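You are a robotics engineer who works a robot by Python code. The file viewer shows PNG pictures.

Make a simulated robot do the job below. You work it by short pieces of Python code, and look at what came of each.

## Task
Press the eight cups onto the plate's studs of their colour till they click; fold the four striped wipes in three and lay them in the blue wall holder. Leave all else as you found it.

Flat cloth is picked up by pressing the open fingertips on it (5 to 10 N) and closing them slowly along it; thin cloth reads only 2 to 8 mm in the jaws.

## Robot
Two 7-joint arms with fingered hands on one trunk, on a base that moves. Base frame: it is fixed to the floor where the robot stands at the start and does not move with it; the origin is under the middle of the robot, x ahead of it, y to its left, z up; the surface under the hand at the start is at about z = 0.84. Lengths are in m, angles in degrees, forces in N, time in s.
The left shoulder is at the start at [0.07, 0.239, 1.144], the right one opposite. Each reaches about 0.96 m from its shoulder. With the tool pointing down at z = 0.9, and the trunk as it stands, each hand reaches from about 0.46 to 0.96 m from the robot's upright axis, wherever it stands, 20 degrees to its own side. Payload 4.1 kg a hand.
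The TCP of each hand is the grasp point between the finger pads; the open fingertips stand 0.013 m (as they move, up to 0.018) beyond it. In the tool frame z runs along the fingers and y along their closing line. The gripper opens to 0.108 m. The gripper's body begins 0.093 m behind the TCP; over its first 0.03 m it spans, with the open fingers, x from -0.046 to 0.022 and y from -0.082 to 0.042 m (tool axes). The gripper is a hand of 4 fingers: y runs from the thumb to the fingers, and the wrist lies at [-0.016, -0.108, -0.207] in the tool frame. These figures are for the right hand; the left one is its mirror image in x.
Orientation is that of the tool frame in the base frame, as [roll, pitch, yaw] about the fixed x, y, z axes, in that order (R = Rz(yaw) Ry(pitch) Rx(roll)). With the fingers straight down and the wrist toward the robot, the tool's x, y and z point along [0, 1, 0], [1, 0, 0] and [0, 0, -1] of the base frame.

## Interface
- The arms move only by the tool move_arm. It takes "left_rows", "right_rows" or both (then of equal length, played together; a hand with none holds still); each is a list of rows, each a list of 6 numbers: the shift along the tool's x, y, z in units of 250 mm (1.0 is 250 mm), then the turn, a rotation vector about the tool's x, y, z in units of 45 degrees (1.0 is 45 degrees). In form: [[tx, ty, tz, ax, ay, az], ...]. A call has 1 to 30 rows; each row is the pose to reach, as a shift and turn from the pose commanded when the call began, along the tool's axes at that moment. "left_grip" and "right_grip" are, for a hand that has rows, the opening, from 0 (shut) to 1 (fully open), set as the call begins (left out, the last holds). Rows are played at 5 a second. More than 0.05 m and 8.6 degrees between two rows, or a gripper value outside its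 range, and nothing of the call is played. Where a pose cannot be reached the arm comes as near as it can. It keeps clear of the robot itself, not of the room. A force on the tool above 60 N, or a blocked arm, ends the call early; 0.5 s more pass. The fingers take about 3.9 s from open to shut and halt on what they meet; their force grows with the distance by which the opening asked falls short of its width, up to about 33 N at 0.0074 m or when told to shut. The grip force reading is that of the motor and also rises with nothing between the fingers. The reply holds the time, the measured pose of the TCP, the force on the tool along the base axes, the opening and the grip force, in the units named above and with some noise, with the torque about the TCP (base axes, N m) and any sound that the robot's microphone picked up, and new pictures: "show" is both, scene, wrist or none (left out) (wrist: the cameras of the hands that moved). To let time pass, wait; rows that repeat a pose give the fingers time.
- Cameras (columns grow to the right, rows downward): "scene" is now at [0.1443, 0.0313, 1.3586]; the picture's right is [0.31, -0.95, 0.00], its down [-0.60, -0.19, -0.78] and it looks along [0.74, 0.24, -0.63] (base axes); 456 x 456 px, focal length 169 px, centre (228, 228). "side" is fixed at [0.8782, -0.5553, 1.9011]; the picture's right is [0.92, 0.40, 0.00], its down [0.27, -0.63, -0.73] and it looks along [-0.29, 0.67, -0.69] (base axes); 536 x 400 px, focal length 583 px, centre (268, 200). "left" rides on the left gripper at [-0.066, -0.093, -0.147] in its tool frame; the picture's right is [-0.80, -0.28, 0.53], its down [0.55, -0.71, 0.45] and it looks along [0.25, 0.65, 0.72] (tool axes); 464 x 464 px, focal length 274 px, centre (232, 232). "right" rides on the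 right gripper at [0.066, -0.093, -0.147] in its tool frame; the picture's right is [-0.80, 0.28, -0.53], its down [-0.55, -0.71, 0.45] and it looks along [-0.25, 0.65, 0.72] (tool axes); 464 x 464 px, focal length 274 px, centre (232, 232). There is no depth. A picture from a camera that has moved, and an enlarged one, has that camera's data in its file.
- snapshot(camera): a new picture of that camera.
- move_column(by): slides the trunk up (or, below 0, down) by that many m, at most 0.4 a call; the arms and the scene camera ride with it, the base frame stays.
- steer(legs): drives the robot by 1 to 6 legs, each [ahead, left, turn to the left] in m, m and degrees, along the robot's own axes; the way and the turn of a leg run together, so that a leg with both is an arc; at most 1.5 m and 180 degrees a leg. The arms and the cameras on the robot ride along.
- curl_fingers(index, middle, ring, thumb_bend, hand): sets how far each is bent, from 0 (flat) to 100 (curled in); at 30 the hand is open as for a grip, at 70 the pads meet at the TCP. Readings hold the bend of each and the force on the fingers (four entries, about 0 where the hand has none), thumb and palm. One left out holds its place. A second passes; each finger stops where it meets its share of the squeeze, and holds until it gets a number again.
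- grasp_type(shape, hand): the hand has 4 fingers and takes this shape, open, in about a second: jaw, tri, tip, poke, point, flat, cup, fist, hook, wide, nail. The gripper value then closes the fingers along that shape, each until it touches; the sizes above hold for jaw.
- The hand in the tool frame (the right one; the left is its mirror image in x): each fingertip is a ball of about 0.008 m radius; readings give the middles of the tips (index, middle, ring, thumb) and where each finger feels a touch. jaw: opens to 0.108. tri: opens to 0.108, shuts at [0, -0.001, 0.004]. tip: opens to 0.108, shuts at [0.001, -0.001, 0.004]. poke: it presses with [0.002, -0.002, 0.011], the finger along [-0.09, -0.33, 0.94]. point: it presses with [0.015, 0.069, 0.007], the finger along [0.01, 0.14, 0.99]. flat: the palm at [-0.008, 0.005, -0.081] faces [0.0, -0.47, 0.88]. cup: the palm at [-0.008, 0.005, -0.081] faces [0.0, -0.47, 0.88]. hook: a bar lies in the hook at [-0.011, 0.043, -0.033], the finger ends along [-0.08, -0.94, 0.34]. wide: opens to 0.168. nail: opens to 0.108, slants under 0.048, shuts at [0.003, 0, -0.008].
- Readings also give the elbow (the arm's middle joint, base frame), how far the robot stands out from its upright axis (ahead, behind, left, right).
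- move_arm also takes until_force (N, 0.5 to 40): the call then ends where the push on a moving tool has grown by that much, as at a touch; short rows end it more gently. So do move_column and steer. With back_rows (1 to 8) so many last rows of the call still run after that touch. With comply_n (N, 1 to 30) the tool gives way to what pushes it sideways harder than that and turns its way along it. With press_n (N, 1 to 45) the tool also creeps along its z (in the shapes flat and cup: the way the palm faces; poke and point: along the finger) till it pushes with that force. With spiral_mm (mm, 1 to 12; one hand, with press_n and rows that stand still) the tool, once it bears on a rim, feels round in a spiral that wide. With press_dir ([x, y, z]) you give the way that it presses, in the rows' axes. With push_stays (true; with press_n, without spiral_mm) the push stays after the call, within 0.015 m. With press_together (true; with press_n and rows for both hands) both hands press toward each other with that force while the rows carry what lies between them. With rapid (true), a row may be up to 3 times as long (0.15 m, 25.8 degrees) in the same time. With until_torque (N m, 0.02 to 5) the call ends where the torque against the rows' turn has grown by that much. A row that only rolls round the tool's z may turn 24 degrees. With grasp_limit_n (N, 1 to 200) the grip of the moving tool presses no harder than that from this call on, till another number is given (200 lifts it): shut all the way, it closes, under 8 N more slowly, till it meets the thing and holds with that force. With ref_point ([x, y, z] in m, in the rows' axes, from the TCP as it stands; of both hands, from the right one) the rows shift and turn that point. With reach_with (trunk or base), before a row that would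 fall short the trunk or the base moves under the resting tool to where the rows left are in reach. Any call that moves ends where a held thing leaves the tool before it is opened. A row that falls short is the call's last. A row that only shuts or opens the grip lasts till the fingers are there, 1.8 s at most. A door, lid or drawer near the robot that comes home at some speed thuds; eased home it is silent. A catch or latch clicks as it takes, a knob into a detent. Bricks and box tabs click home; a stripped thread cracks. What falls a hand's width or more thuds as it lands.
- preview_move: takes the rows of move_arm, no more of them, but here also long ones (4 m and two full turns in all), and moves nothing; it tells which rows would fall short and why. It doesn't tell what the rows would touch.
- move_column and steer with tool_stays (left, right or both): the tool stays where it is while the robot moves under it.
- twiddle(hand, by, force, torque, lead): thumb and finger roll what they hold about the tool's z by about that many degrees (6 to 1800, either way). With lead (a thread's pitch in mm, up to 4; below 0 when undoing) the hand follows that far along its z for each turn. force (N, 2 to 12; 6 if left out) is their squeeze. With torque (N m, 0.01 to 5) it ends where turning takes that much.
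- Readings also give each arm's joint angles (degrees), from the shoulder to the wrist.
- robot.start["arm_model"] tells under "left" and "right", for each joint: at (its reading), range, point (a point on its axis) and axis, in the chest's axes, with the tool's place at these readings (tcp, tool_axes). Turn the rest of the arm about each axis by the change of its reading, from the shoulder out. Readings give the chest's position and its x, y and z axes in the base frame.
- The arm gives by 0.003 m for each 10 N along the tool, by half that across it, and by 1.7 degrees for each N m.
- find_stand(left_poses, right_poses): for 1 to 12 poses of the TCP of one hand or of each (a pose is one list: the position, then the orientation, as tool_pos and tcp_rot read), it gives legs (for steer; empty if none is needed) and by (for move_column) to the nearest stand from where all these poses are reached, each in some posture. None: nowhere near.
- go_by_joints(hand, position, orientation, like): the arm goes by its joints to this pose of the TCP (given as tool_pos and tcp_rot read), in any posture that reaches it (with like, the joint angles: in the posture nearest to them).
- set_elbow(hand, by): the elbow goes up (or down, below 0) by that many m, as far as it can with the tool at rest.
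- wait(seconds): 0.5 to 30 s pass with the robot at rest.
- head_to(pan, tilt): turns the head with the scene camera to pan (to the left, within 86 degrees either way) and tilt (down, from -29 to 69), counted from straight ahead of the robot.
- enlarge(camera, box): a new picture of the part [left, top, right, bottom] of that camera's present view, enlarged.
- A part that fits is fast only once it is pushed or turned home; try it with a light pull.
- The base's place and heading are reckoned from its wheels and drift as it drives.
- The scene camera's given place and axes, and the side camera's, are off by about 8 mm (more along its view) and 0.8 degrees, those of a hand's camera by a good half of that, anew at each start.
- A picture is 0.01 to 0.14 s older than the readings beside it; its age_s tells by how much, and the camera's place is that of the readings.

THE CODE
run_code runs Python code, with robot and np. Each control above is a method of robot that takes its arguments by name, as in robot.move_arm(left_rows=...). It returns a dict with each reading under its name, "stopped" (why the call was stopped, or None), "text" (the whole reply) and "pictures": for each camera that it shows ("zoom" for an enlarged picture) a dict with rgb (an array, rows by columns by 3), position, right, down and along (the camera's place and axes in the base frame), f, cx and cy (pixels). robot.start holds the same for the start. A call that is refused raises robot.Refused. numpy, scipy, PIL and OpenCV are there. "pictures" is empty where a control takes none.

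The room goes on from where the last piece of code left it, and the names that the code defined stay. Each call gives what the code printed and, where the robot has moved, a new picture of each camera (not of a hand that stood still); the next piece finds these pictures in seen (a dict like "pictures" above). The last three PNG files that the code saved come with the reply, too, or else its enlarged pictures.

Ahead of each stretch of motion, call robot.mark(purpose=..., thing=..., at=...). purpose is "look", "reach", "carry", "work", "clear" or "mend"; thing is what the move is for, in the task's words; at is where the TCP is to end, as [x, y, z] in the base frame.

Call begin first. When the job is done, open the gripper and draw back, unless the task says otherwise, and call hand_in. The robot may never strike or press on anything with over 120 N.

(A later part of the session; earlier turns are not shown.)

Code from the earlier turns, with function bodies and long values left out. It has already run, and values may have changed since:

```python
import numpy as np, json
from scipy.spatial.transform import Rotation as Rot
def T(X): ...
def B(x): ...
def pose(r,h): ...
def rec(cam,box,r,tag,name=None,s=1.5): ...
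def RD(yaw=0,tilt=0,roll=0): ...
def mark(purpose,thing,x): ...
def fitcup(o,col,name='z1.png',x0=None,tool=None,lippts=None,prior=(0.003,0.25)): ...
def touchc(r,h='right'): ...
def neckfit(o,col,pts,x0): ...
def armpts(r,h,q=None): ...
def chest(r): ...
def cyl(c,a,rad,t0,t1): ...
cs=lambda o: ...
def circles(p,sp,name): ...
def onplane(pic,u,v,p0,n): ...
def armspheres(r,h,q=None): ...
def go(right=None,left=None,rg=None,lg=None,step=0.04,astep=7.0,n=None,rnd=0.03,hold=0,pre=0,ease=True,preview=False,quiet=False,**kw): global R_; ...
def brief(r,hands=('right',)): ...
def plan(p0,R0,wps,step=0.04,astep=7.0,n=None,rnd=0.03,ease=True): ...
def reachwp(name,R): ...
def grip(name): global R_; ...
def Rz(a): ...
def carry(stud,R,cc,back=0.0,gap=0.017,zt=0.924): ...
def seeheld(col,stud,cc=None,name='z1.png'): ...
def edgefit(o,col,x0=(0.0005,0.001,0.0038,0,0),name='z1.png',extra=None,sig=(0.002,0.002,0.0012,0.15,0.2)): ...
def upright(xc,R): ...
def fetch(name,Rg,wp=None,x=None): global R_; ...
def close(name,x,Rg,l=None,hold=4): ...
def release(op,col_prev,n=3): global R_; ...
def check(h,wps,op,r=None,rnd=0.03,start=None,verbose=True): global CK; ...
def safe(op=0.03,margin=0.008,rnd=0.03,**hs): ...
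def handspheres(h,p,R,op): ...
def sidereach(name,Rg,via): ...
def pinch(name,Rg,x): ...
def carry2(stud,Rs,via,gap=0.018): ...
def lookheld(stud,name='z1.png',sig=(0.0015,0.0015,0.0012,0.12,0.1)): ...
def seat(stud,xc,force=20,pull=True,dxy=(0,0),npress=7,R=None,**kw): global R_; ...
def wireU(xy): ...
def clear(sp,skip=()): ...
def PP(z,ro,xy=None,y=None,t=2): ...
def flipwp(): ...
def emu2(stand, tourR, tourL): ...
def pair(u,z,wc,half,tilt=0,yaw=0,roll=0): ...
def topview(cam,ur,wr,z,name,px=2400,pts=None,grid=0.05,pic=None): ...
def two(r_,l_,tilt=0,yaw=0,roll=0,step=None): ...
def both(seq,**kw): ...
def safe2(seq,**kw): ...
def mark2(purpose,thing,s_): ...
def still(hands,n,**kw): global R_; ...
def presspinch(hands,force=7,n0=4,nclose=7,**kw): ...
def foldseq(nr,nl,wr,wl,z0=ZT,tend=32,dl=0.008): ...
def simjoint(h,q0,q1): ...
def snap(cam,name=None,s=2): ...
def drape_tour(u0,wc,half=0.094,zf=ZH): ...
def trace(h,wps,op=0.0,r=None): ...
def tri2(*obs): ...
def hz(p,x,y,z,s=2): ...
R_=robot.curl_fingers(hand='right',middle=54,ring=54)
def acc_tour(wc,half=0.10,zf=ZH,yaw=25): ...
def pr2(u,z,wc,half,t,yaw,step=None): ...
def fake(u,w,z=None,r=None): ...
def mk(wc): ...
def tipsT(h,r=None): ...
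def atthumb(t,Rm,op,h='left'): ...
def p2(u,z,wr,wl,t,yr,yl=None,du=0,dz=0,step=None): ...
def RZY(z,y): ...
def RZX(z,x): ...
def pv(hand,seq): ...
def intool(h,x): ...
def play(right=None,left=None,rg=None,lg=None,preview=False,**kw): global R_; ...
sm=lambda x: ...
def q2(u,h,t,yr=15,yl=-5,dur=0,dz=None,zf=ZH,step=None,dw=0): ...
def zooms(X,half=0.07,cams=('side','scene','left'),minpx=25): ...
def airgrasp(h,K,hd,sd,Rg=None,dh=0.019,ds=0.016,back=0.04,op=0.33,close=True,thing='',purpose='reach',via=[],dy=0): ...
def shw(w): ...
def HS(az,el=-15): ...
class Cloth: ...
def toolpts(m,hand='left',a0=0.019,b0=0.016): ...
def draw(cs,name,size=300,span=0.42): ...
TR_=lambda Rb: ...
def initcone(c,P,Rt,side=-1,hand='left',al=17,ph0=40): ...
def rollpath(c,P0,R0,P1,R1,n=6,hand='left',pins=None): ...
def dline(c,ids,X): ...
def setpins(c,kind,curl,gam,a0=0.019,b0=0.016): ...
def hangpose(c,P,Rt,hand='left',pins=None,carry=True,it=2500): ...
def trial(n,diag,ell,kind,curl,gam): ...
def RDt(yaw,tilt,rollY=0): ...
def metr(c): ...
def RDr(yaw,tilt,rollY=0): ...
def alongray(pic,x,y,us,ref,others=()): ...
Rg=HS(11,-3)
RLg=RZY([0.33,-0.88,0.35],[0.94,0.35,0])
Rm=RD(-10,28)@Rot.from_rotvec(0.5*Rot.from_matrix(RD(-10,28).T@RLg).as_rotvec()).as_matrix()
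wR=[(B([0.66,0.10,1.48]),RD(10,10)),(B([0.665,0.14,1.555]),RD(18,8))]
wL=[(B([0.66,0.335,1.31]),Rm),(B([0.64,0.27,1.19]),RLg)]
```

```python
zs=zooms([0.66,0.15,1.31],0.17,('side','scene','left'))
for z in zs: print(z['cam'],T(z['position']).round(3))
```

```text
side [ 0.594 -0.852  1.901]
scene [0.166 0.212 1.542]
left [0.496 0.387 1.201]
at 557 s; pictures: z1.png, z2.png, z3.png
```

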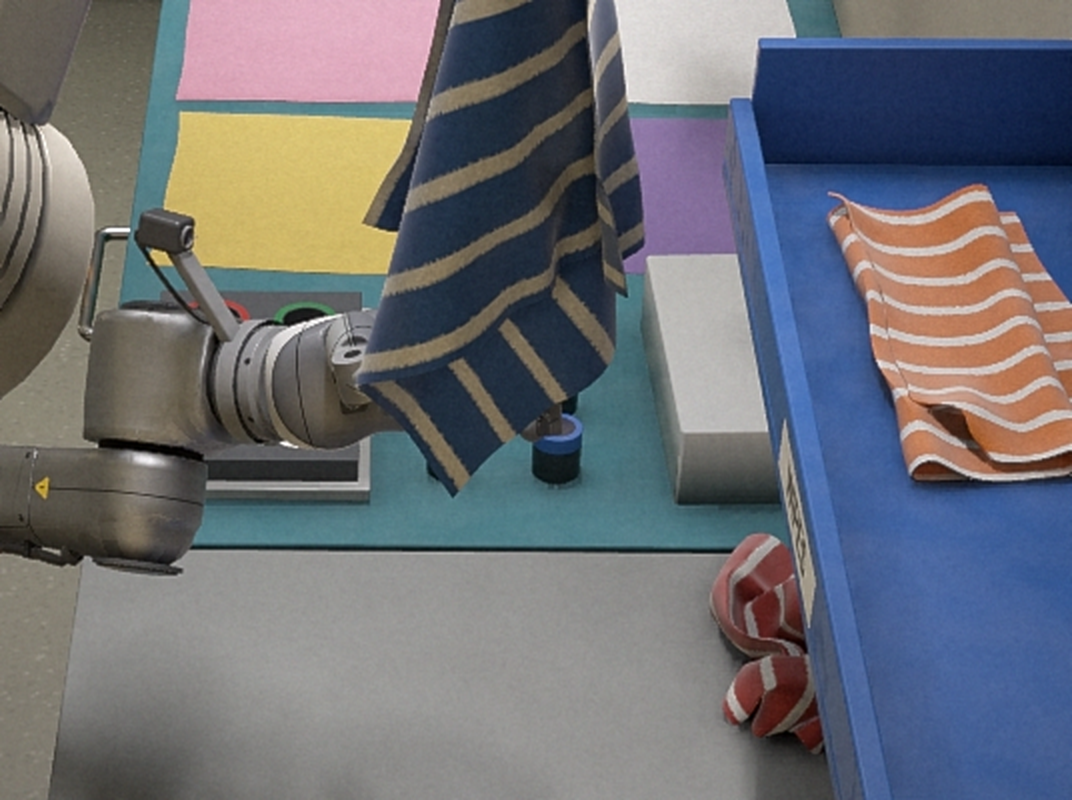

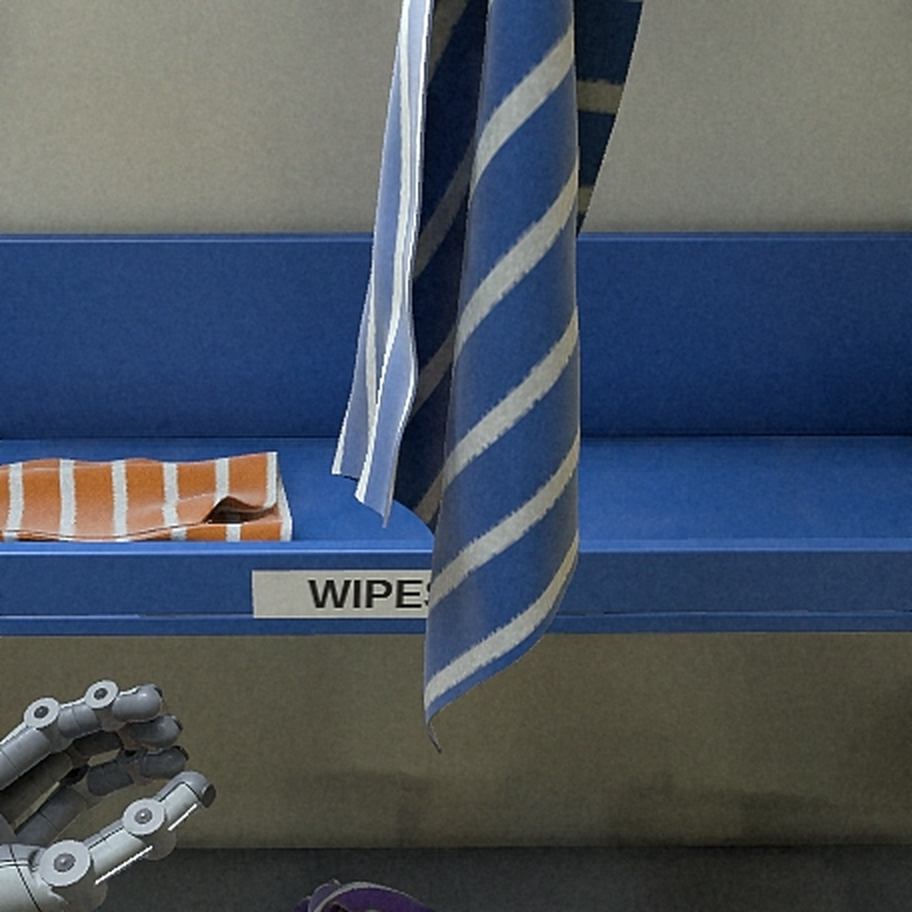

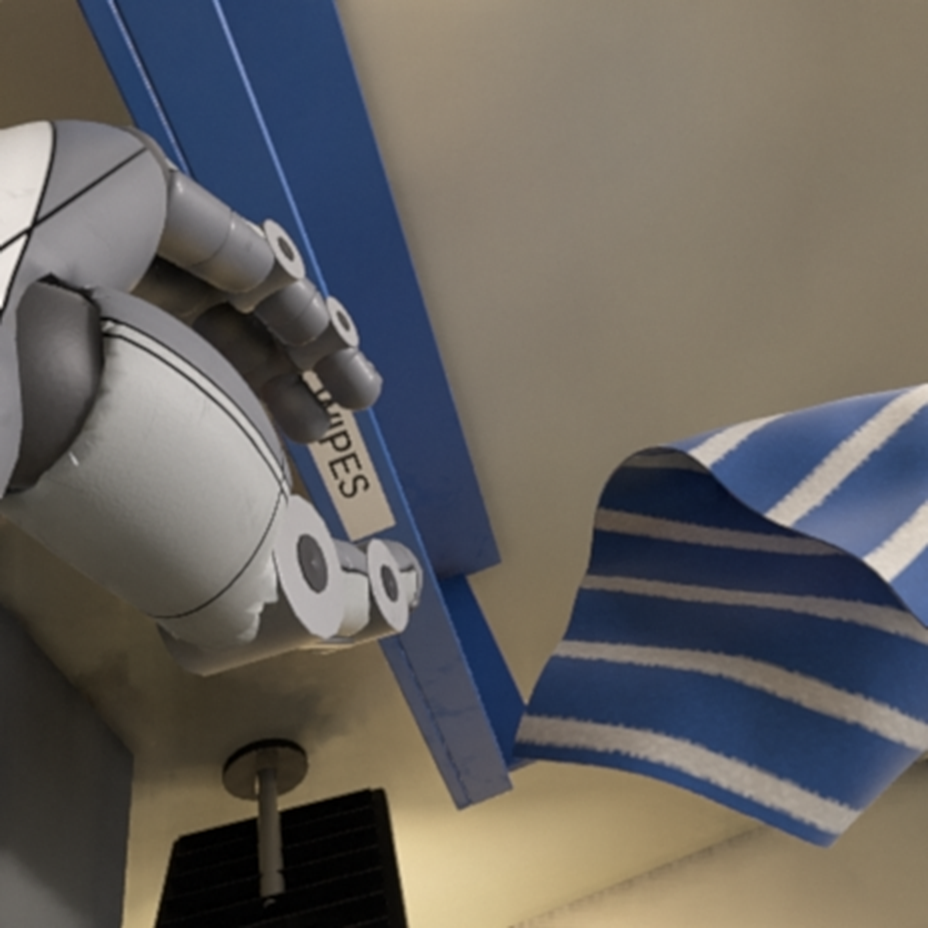

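```python
sd_,sc_,lf_=zs
K,e=tri2((sd_,455,496,2),(sc_,440,752,2),(lf_,512,762,2)); print('BL',K,e)
S1,e=tri2((sd_,358,381,2),(sc_,428,722,2),(lf_,828,846,2)); print('side edge pt',S1,e)
H1,e=tri2((sd_,553,400,2),(lf_,585,582,2)); print('hem pt',H1,e)
print('BR',tri2((sd_,364,222,2),(sc_,386,527,2)))
PR=T(pose(R_,'right')[0]); print(K-PR, (S1-K)/np.linalg.norm(S1-K),(H1-K)/np.linalg.norm(H1-K))
for P in ([0.63,0.17,1.56],[0.60,0.17,1.55],[0.63,0.13,1.55]):
  for a in ((118,-22),(110,-15),(105,-8)):
    w=[(B(P),RD(*a))]; print(P,a,go(right=w,preview=True)[:150])
```

```text
BL [0.624 0.153 1.205] [0.0033, 0.0007, 0.0026]
side edge pt [0.575 0.165 1.261] [0.0077, 0.0059, 0.007]
hem pt [0.668 0.159 1.254] [0.0007, 0.0007]
BR (array([0.584, 0.183, 1.326]), [0.0017, 0.0017])
[-0.0415  0.0135 -0.3498] [-0.6501  0.1592  0.743 ] [0.6654 0.0907 0.741 ]
[0.63, 0.17, 1.56] (118, -22) every row is in reach
[0.63, 0.17, 1.56] (110, -15) every row is in reach
[0.63, 0.17, 1.56] (105, -8) every row is in reach
[0.6, 0.17, 1.55] (118, -22) every row is in reach
[0.6, 0.17, 1.55] (110, -15) every row is in reach
[0.6, 0.17, 1.55] (105, -8) every row is in reach
[0.63, 0.13, 1.55] (118, -22) every row is in reach
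[0.63, 0.13, 1.55] (110, -15) every row is in reach
[0.63, 0.13, 1.55] (105, -8) every row is in reach
at 557 s; pictures: scene, side
```

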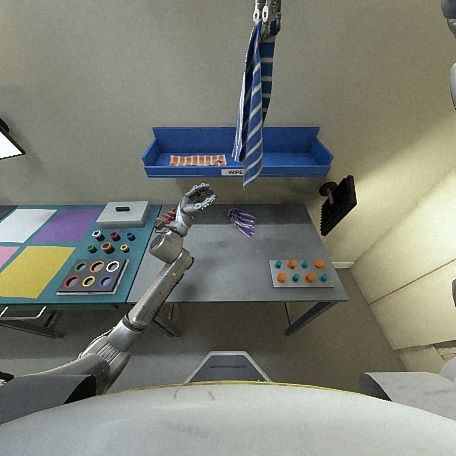

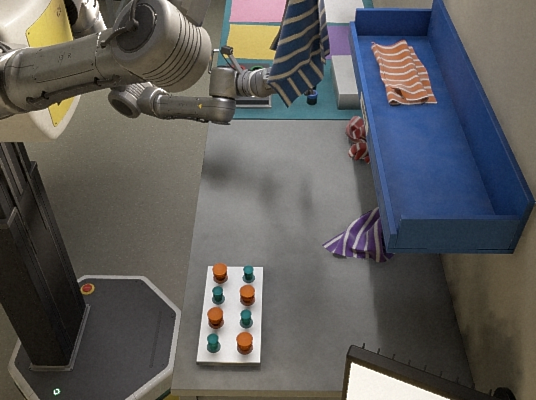

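```python
wR=[(B([0.66,0.185,1.565]),RD(115,-15))]
if safe(op=0.0,right=wR):
    mark('work','blue wipe',[0.66,0.185,1.565]); go(right=wR,astep=7.5)
```

```text
right arm (0.2549, 'wall', [0.66, 0.182, 1.564]) hand (0.2677, 'wall', [0.66, 0.185, 1.565]) ikerr 0.0073 q [ 131.   24.  -85.   26.  143. -113.  -68.]
NOT SAFE 0.2549 right hand would fall short: row 15, 16 (row 15: joint 6 at its end (1 is at the shoulder); short by 0.003 m and 5.0 degrees; the last pose is in reach with the trunk moved by 0.05 m; with reach_with the robot looks for a place from which the rows are in reach)
at 557 s; pictures: scene, side
```

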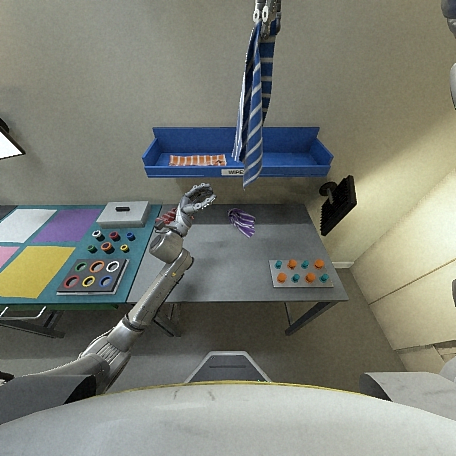

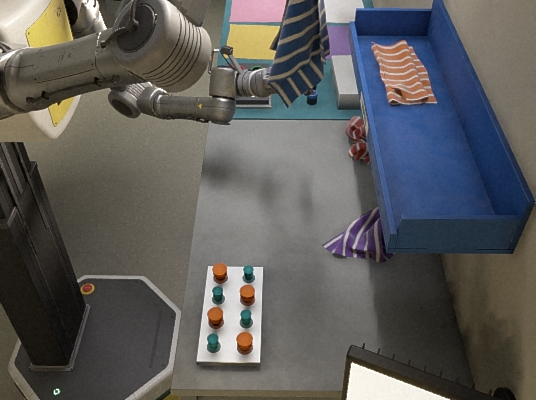

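```python
zs=zooms([0.65,0.15,1.26],0.11,('side','scene','left'))
```

```text
at 557 s; pictures: z1.png, z2.png, z3.png
```

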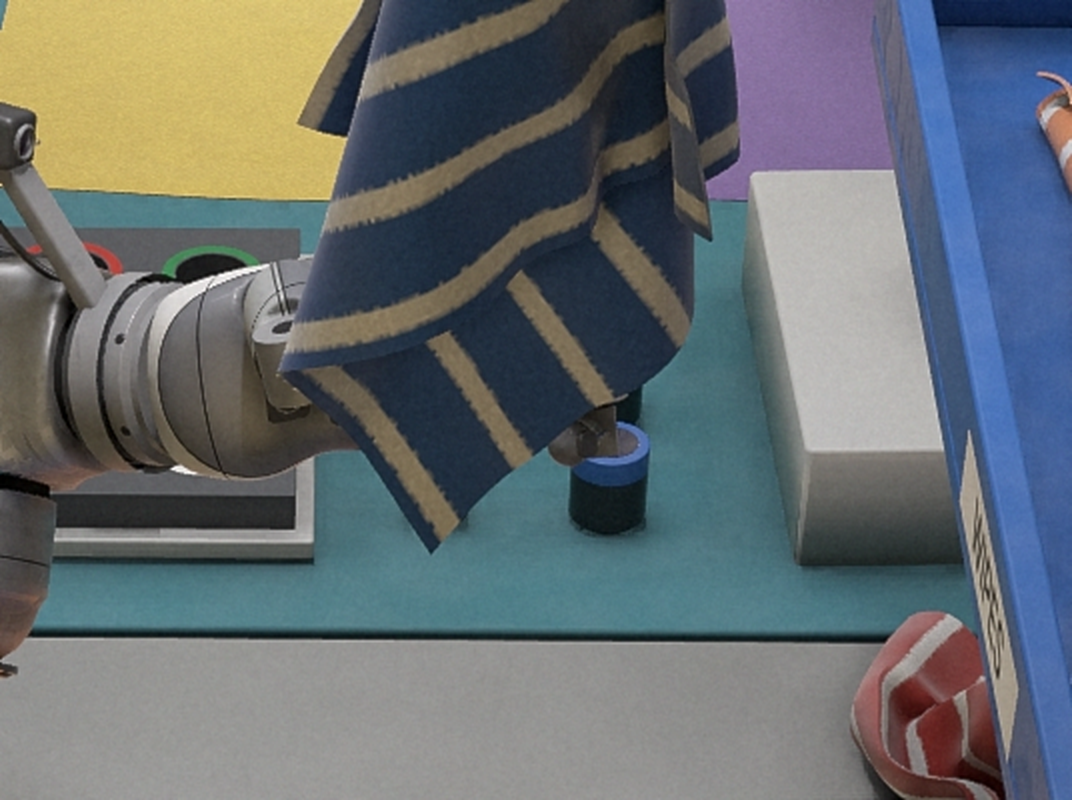

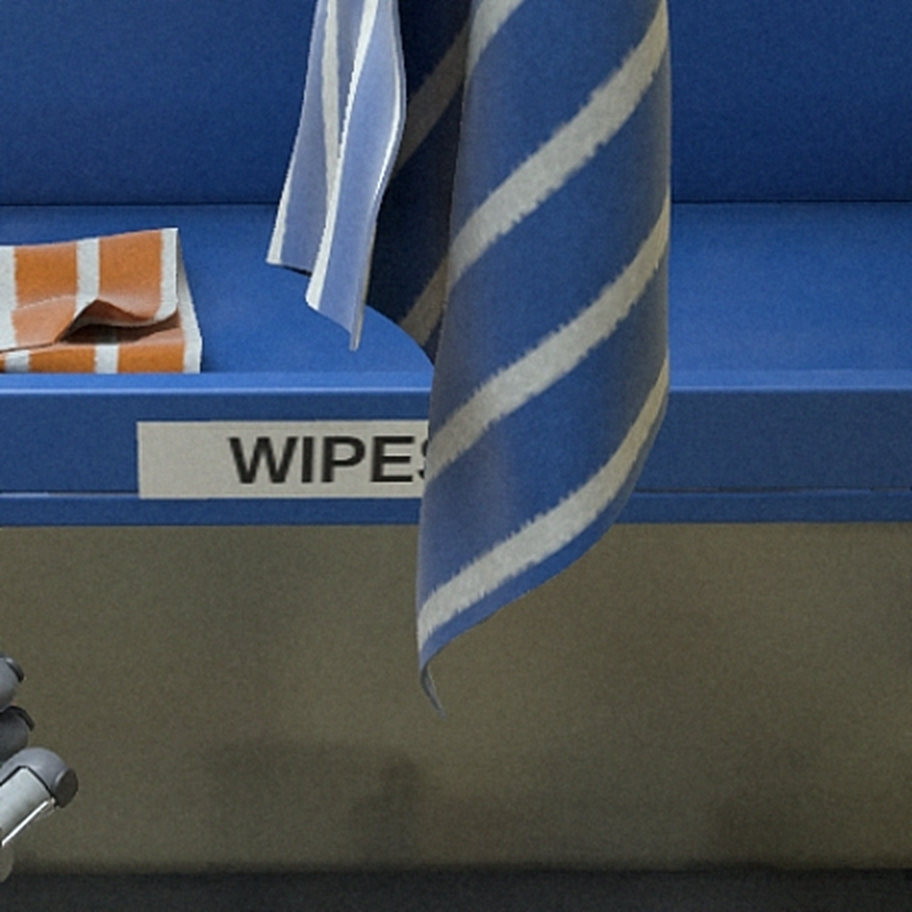

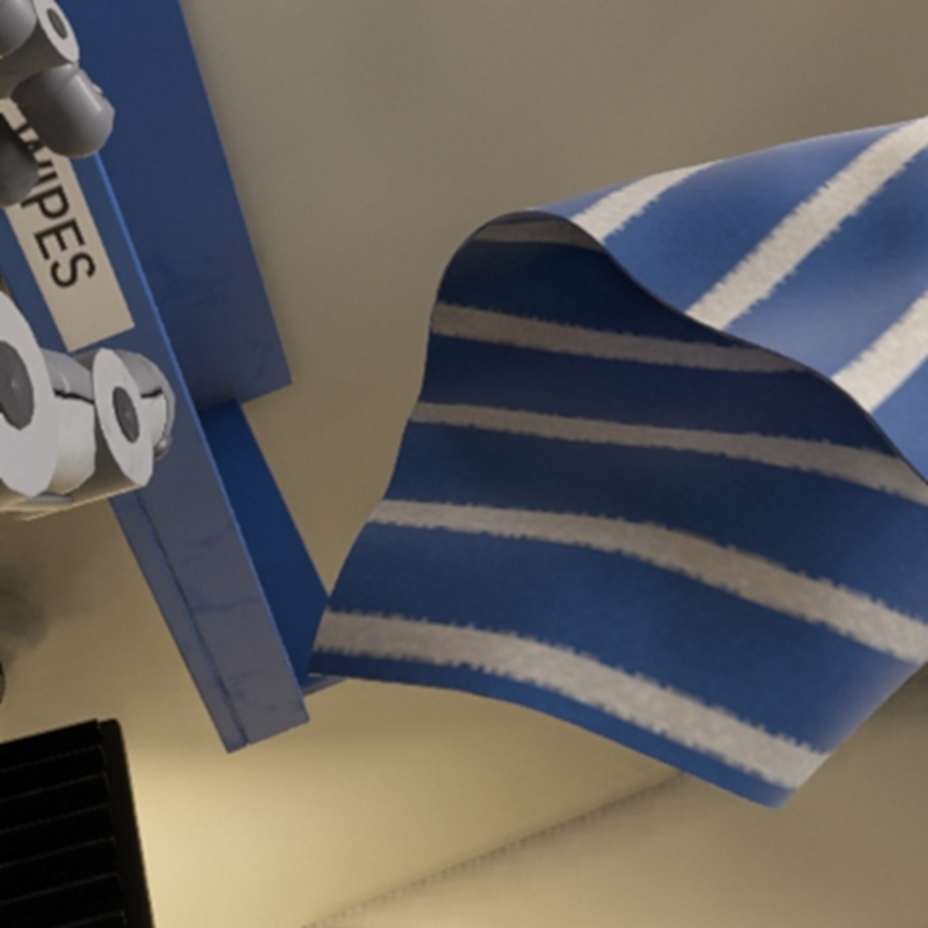

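```python
wR=[(B([0.635,0.17,1.56]),RD(116,-20))]
if safe(op=0.0,right=wR):
    mark('work','blue wipe',[0.635,0.17,1.56]); go(right=wR,astep=7.5)
```

```text
right arm (0.2759, 'wall', [0.635, 0.17, 1.56]) hand (0.2785, 'wall', [0.664, 0.141, 1.555]) ikerr 0.0 q [ 130.   30.  -80.   40.  138. -113.  -62.]
t=561.0 stopped=None
 right: T=[0.6339 0.1697 1.5599] y=[-0.41   0.846 -0.34 ] z=[ 0.15  -0.305 -0.94 ] F=[-0.4  0.4  0.2] open=0.0 gf=15.1 ff=[0.0, 0.1, 0.0, 0.0, 0.1, 0.0] q=[ 127.   32.  -70.   45.  132. -114.  -58.]
at 561 s; pictures: scene, right, side
```

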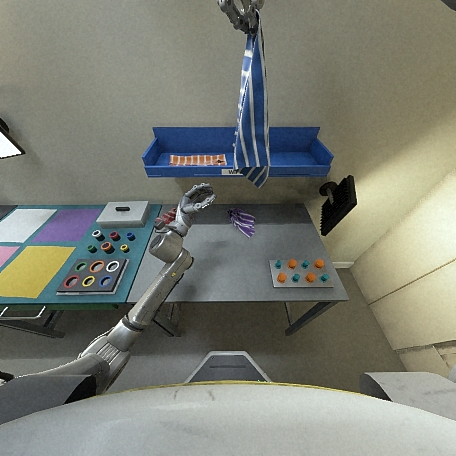

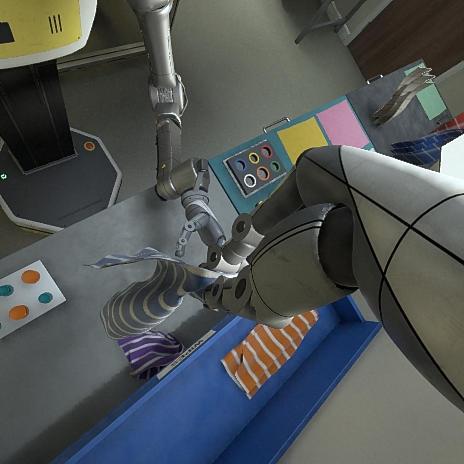

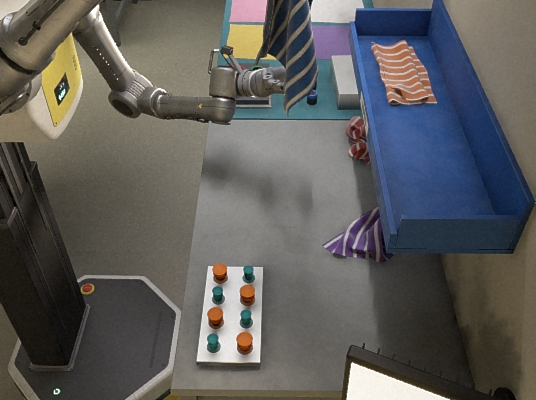

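```python
zs=zooms([0.635,0.13,1.26],0.11,('side','scene','left'))
```

```text
at 563 s; pictures: z1.png, z2.png, z3.png
```

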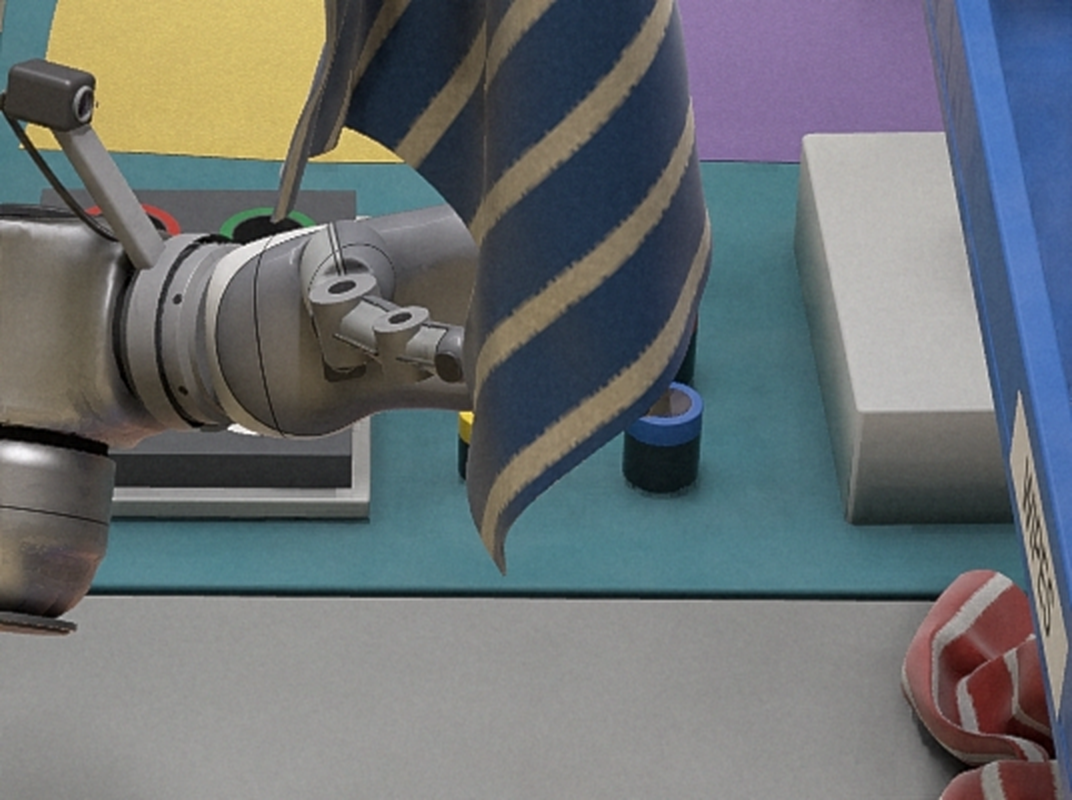

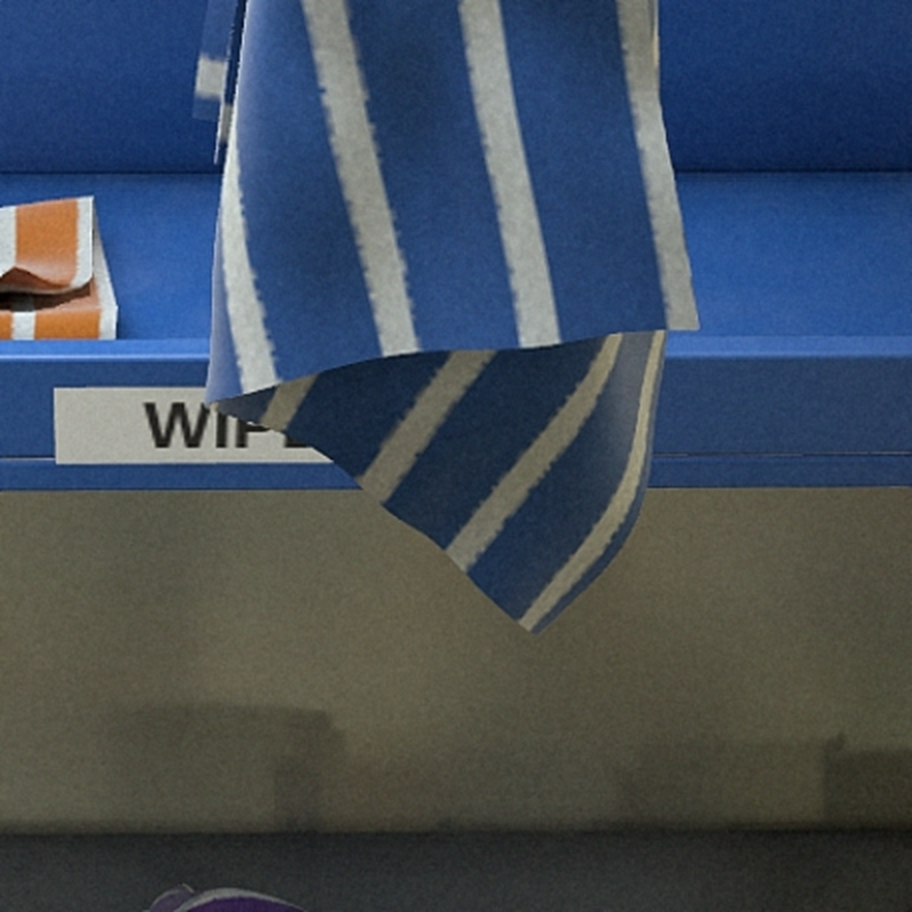

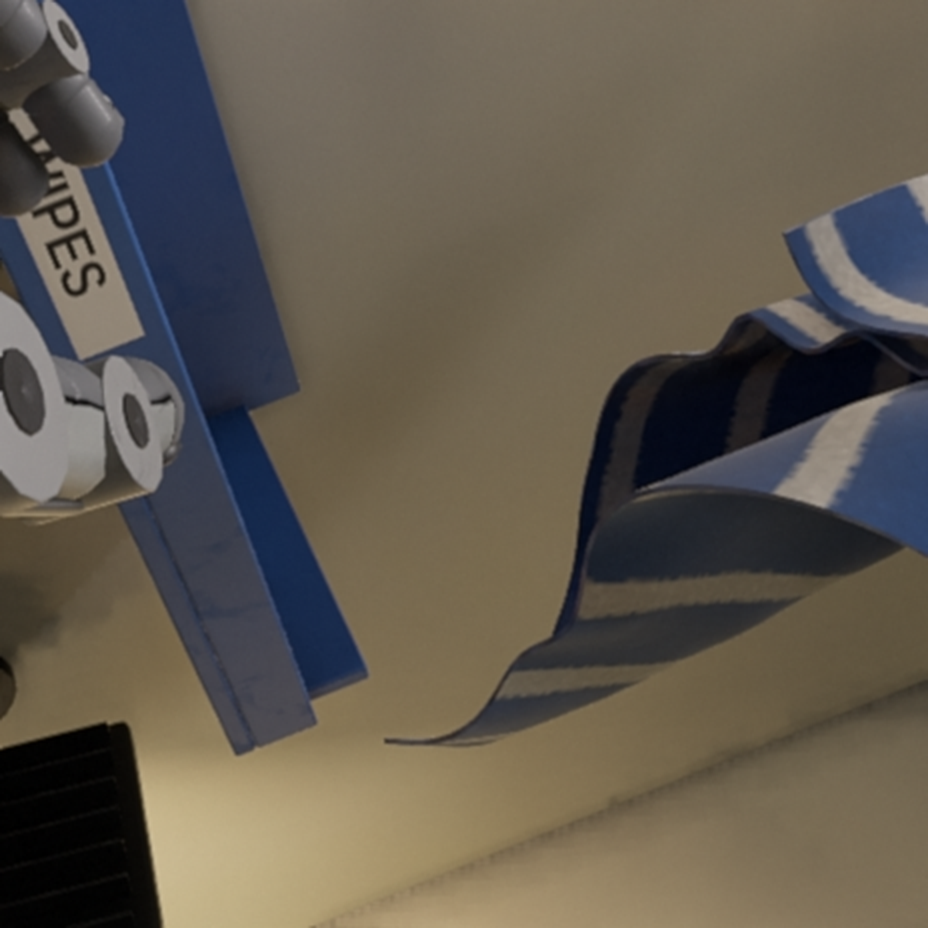

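```python
sd_,sc_,lf_=zs
K,e=tri2((sd_,504,575,2),(sc_,537,633,2),(lf_,386,741,2)); print('BL',K,e)
H1,e=tri2((sc_,457,558,2),(lf_,505,685,2)); print('hem1',H1,e)
H2,e=tri2((sc_,374,492,2),(lf_,580,600,2)); print('hem2',H2,e)
S1,e=tri2((sc_,625,540,2),(sd_,515,515,2)); print('side',S1,e)
print('BR',tri2((sd_,276,222,2),(sc_,698,330,2)))
print('fold',tri2((sc_,206,402,2),(lf_,634,491,2)))
for X in (H1,H2,S1): print((X-K)/np.linalg.norm(X-K))
```

```text
BL [0.627 0.108 1.216] [0.0015, 0.0011, 0.0016]
hem1 [0.619 0.131 1.243] [0.0004, 0.0004]
hem2 [0.618 0.153 1.262] [0.0, 0.0]
side [0.627 0.091 1.246] [0.0028, 0.0028]
BR (array([0.564, 0.1  , 1.332]), [0.0008, 0.0008])
fold (array([0.619, 0.19 , 1.279]), [0.0063, 0.0063])
[-0.22    0.6326  0.7426]
[-0.1385  0.6926  0.7079]
[ 0.    -0.493  0.87 ]
at 563 s; pictures: none, as the robot has not moved
```

```python
az,el=np.radians([-77,31]); zt=[np.cos(az)*np.cos(el),np.sin(az)*np.cos(el),np.sin(el)]
Rg=RZY(zt,[-np.sin(az),np.cos(az),0])
G=airgrasp('left',K,[-0.17,0.67,0.72],[0.05,-0.7,0.7],Rg=Rg,dh=0.02,ds=0.018,back=0.045,op=0.33,close=False,thing='blue wipe')
print(G); rec('scene',[215,140,295,220],R_,'s','z2.png',2); rec('side',[240,50,340,150],R_,'s','z3.png',2)
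```

```text
left arm (0.1124, 'table', [0.633, 0.233, 1.198]) hand (0.1032, 'holder lip', [0.636, 0.251, 1.194]) ikerr 0.0 q [ 13.  -7. -30.  99. -39.   1. 150.]
t=565.4 stopped=None
 left: T=[0.6232 0.1123 1.2409] y=[ 0.975  0.222 -0.   ] z=[ 0.189 -0.833  0.52 ] F=[ 2.1  3.4 -2.5] open=0.0352 gf=0.2 ff=[0.0, 0.0, 0.1, 0.0, 0.0, 0.0] q=[ 13.  -7. -31. 101. -35.   0. 146.]
[0.6239 0.1113 1.241 ]
at 566 s; pictures: scene, left, side, z1.png, z2.png, z3.png
```

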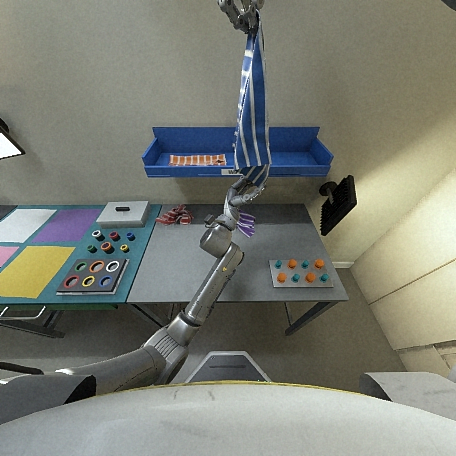

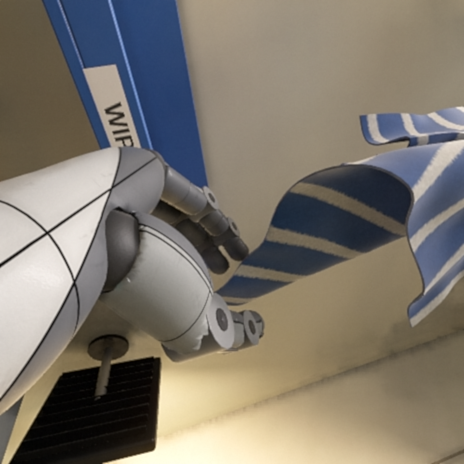

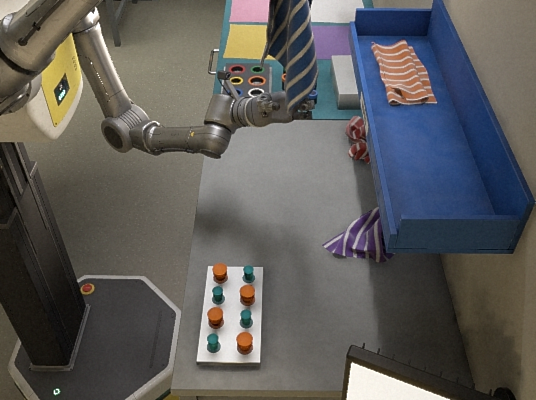

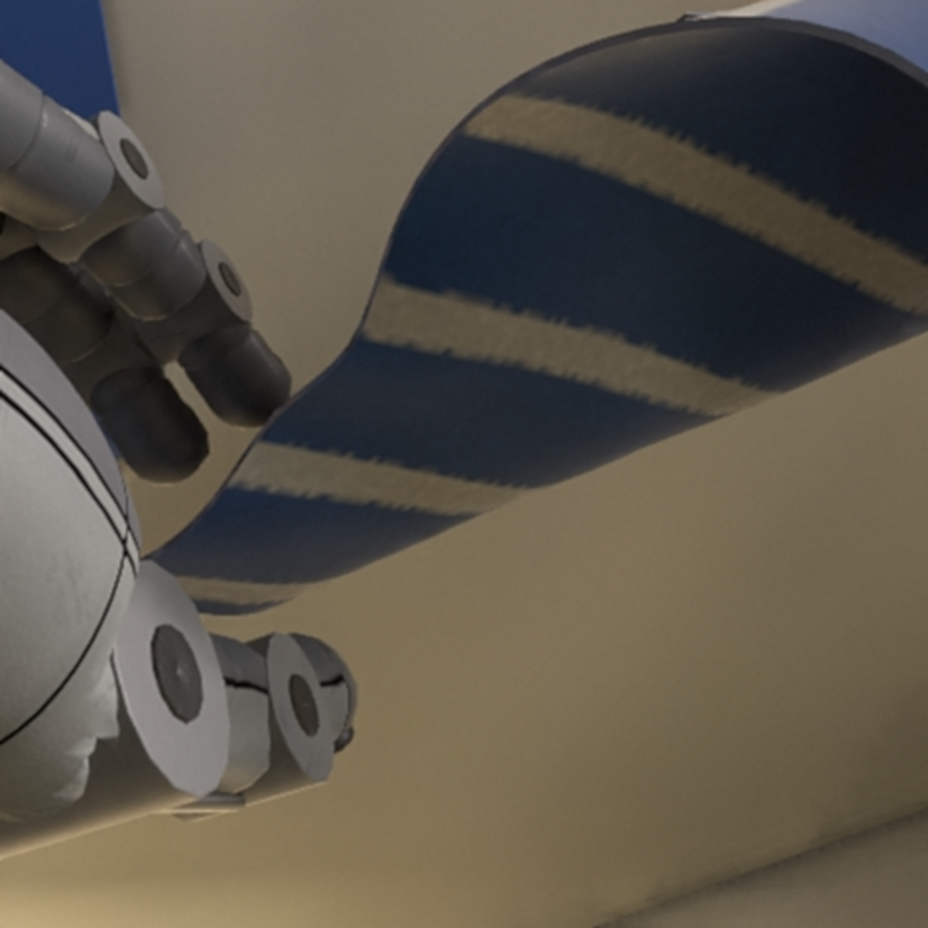

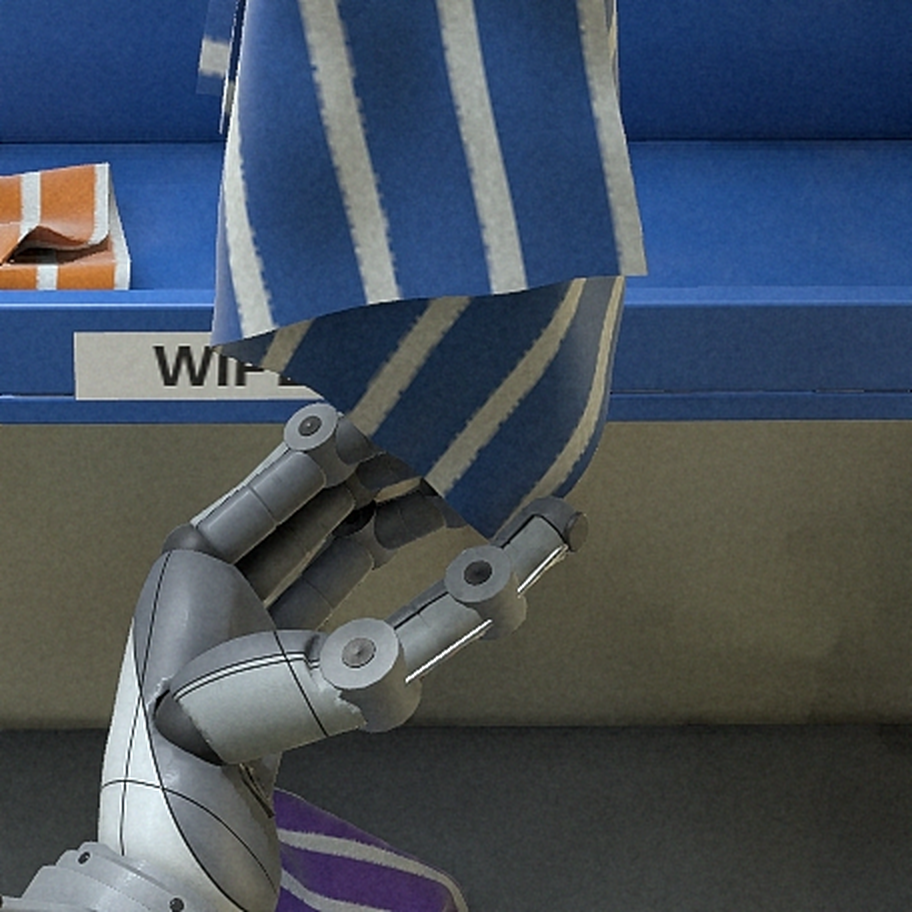

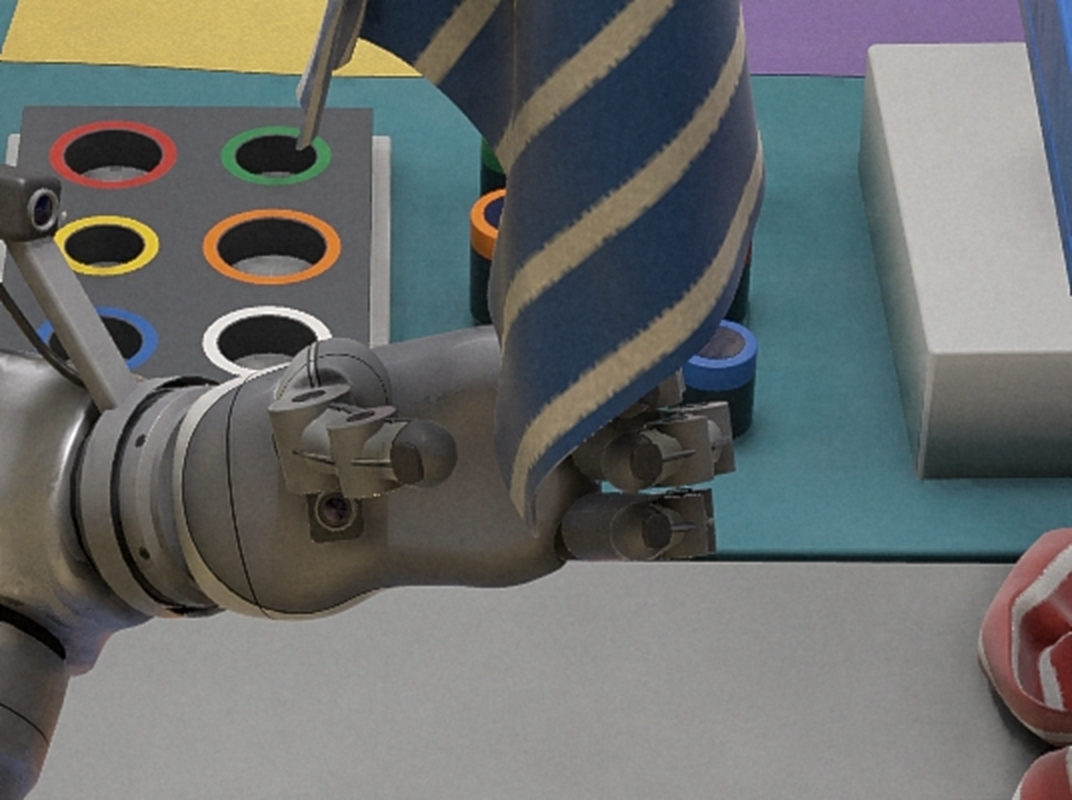

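```python
still(['left'],2,left_grip=0.0)
rec('left',[180,160,400,380],R_,'l1','z1.png',2)
RL1=RDr(25,25,8); R0=pose(R_,'left')[1]
Rm=R0@Rot.from_rotvec(0.5*Rot.from_matrix(R0.T@RL1).as_rotvec()).as_matrix()
wL=[(B([0.655,0.25,1.29]),Rm),(B([0.685,0.31,1.46]),RL1)]
wR=[(B([0.64,0.085,1.47]),RD(75,-8)),(B([0.655,0.06,1.33]),RD(35,5))]
a=plan(*pose(R_,'left'),wL,0.035,7.5,22); b=plan(*pose(R_,'right'),wR,0.035,7.5,22); print(np.round([np.linalg.norm(x[0]-y[0]) for x,y in zip(a,b)],3))
print(safe(op=0.0,right=wR,left=wL), len(plan(*pose(R_,'left'),wL,0.035,7.5)))
```

```text
t=569.1 stopped=None
 left: T=[0.6227 0.1124 1.2411] y=[ 0.975  0.221 -0.002] z=[ 0.19  -0.833  0.52 ] F=[ 2.4  3.8 -2.9] open=0.0 gf=15.0 ff=[0.0, 0.0, 0.1, 0.0, 0.1, 0.0] q=[ 13.  -7. -31. 101. -35.  -0. 146.]
  [left_mean force]: [0.6, 4.09, -2.6]
[0.315 0.299 0.285 0.272 0.261 0.252 0.246 0.242 0.241 0.241 0.237 0.227 0.216 0.21  0.208 0.21  0.218 0.229 0.244 0.261 0.276 0.283]
right arm (0.2778, 'wall', [0.635, 0.158, 1.548]) hand (0.1571, 'holder lip', [0.655, 0.06, 1.33]) ikerr 0.0 q [115.  74. -99. 120.  89. -43.  42.]
left arm (0.1233, 'table', [0.626, 0.124, 1.245]) hand (0.1174, 'holder lip', [0.628, 0.136, 1.25]) ikerr 0.0 q [ 113.   46.  -78.  109.   60. -113.   99.]
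True 20
at 570 s; pictures: scene, left, side, z1.png
```

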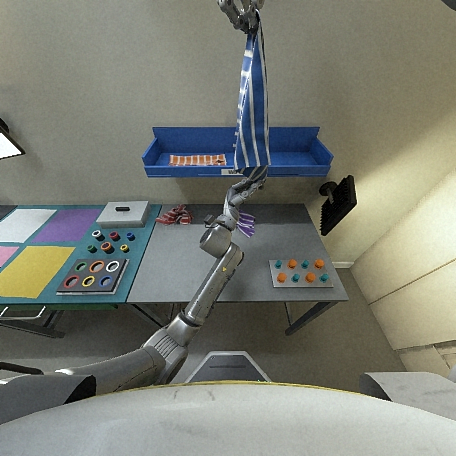

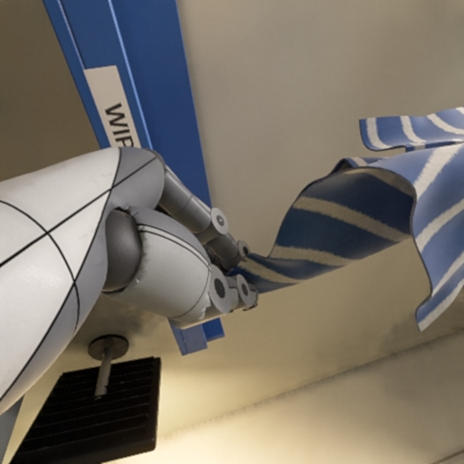

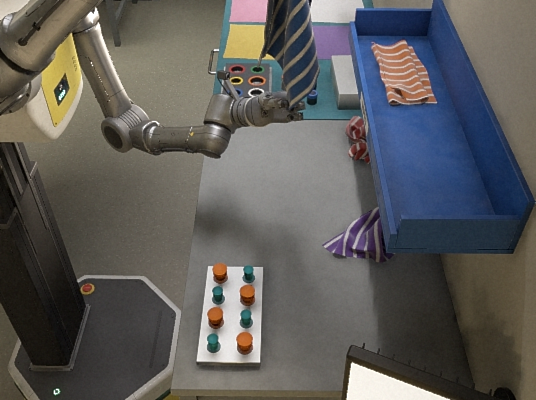

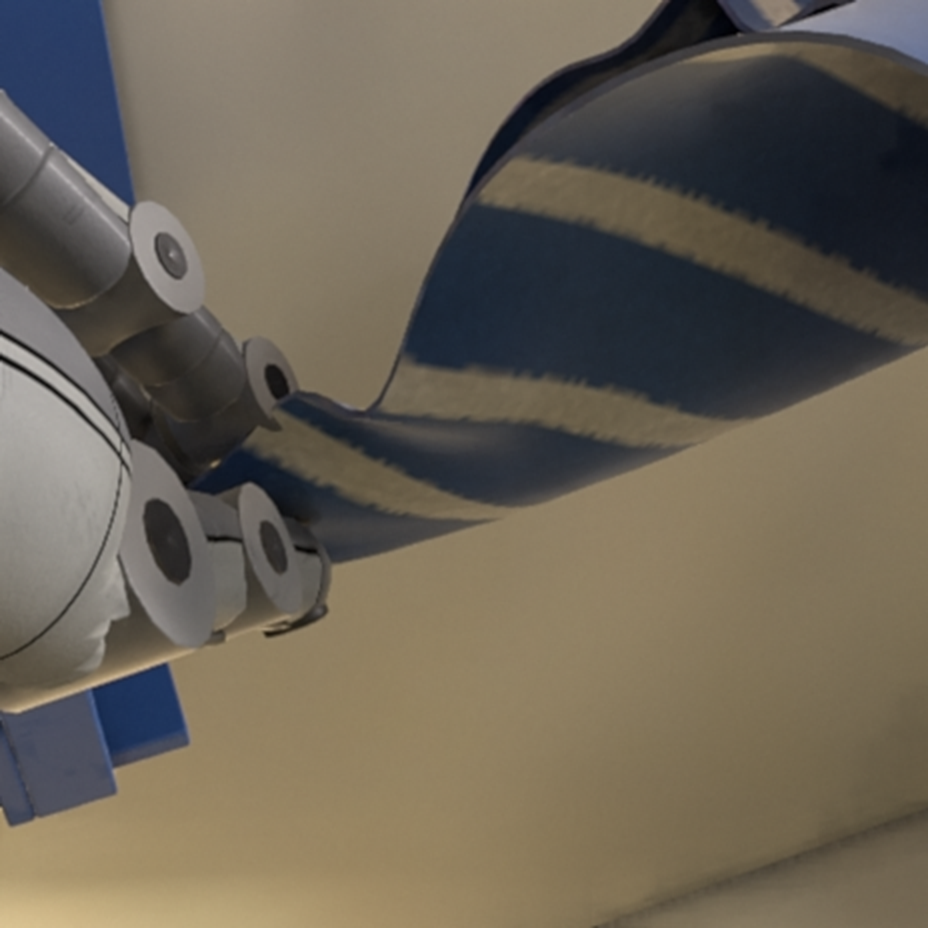

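```python
mark('work','blue wipe',[0.685,0.31,1.46]); go(right=wR,left=wL,astep=7.5,step=0.035,n=21)
snap('scene','z1.png',2)
```

```text
t=575.2 stopped=None
 right: T=[0.6552 0.0597 1.3302] y=[0.812 0.577 0.082] z=[ 0.067  0.047 -0.997] F=[-0.7 -1.7 -0.6] open=0.0 gf=14.7 ff=[0.0, 0.0, 0.0, 0.1, 0.0, 0.1] q=[ 117.   74. -101.  121.   90.  -42.   41.]
 left: T=[0.6853 0.3089 1.4599] y=[0.821 0.385 0.422] z=[ 0.32   0.303 -0.898] F=[-2.6  1.4 -0.3] open=0.0 gf=15.3 ff=[0.1, 0.0, 0.1, 0.0, 0.0, 0.0] q=[ 116.   47.  -82.  110.   63. -111.  101.]
at 575 s; pictures: scene, right, left, side, z1.png
```

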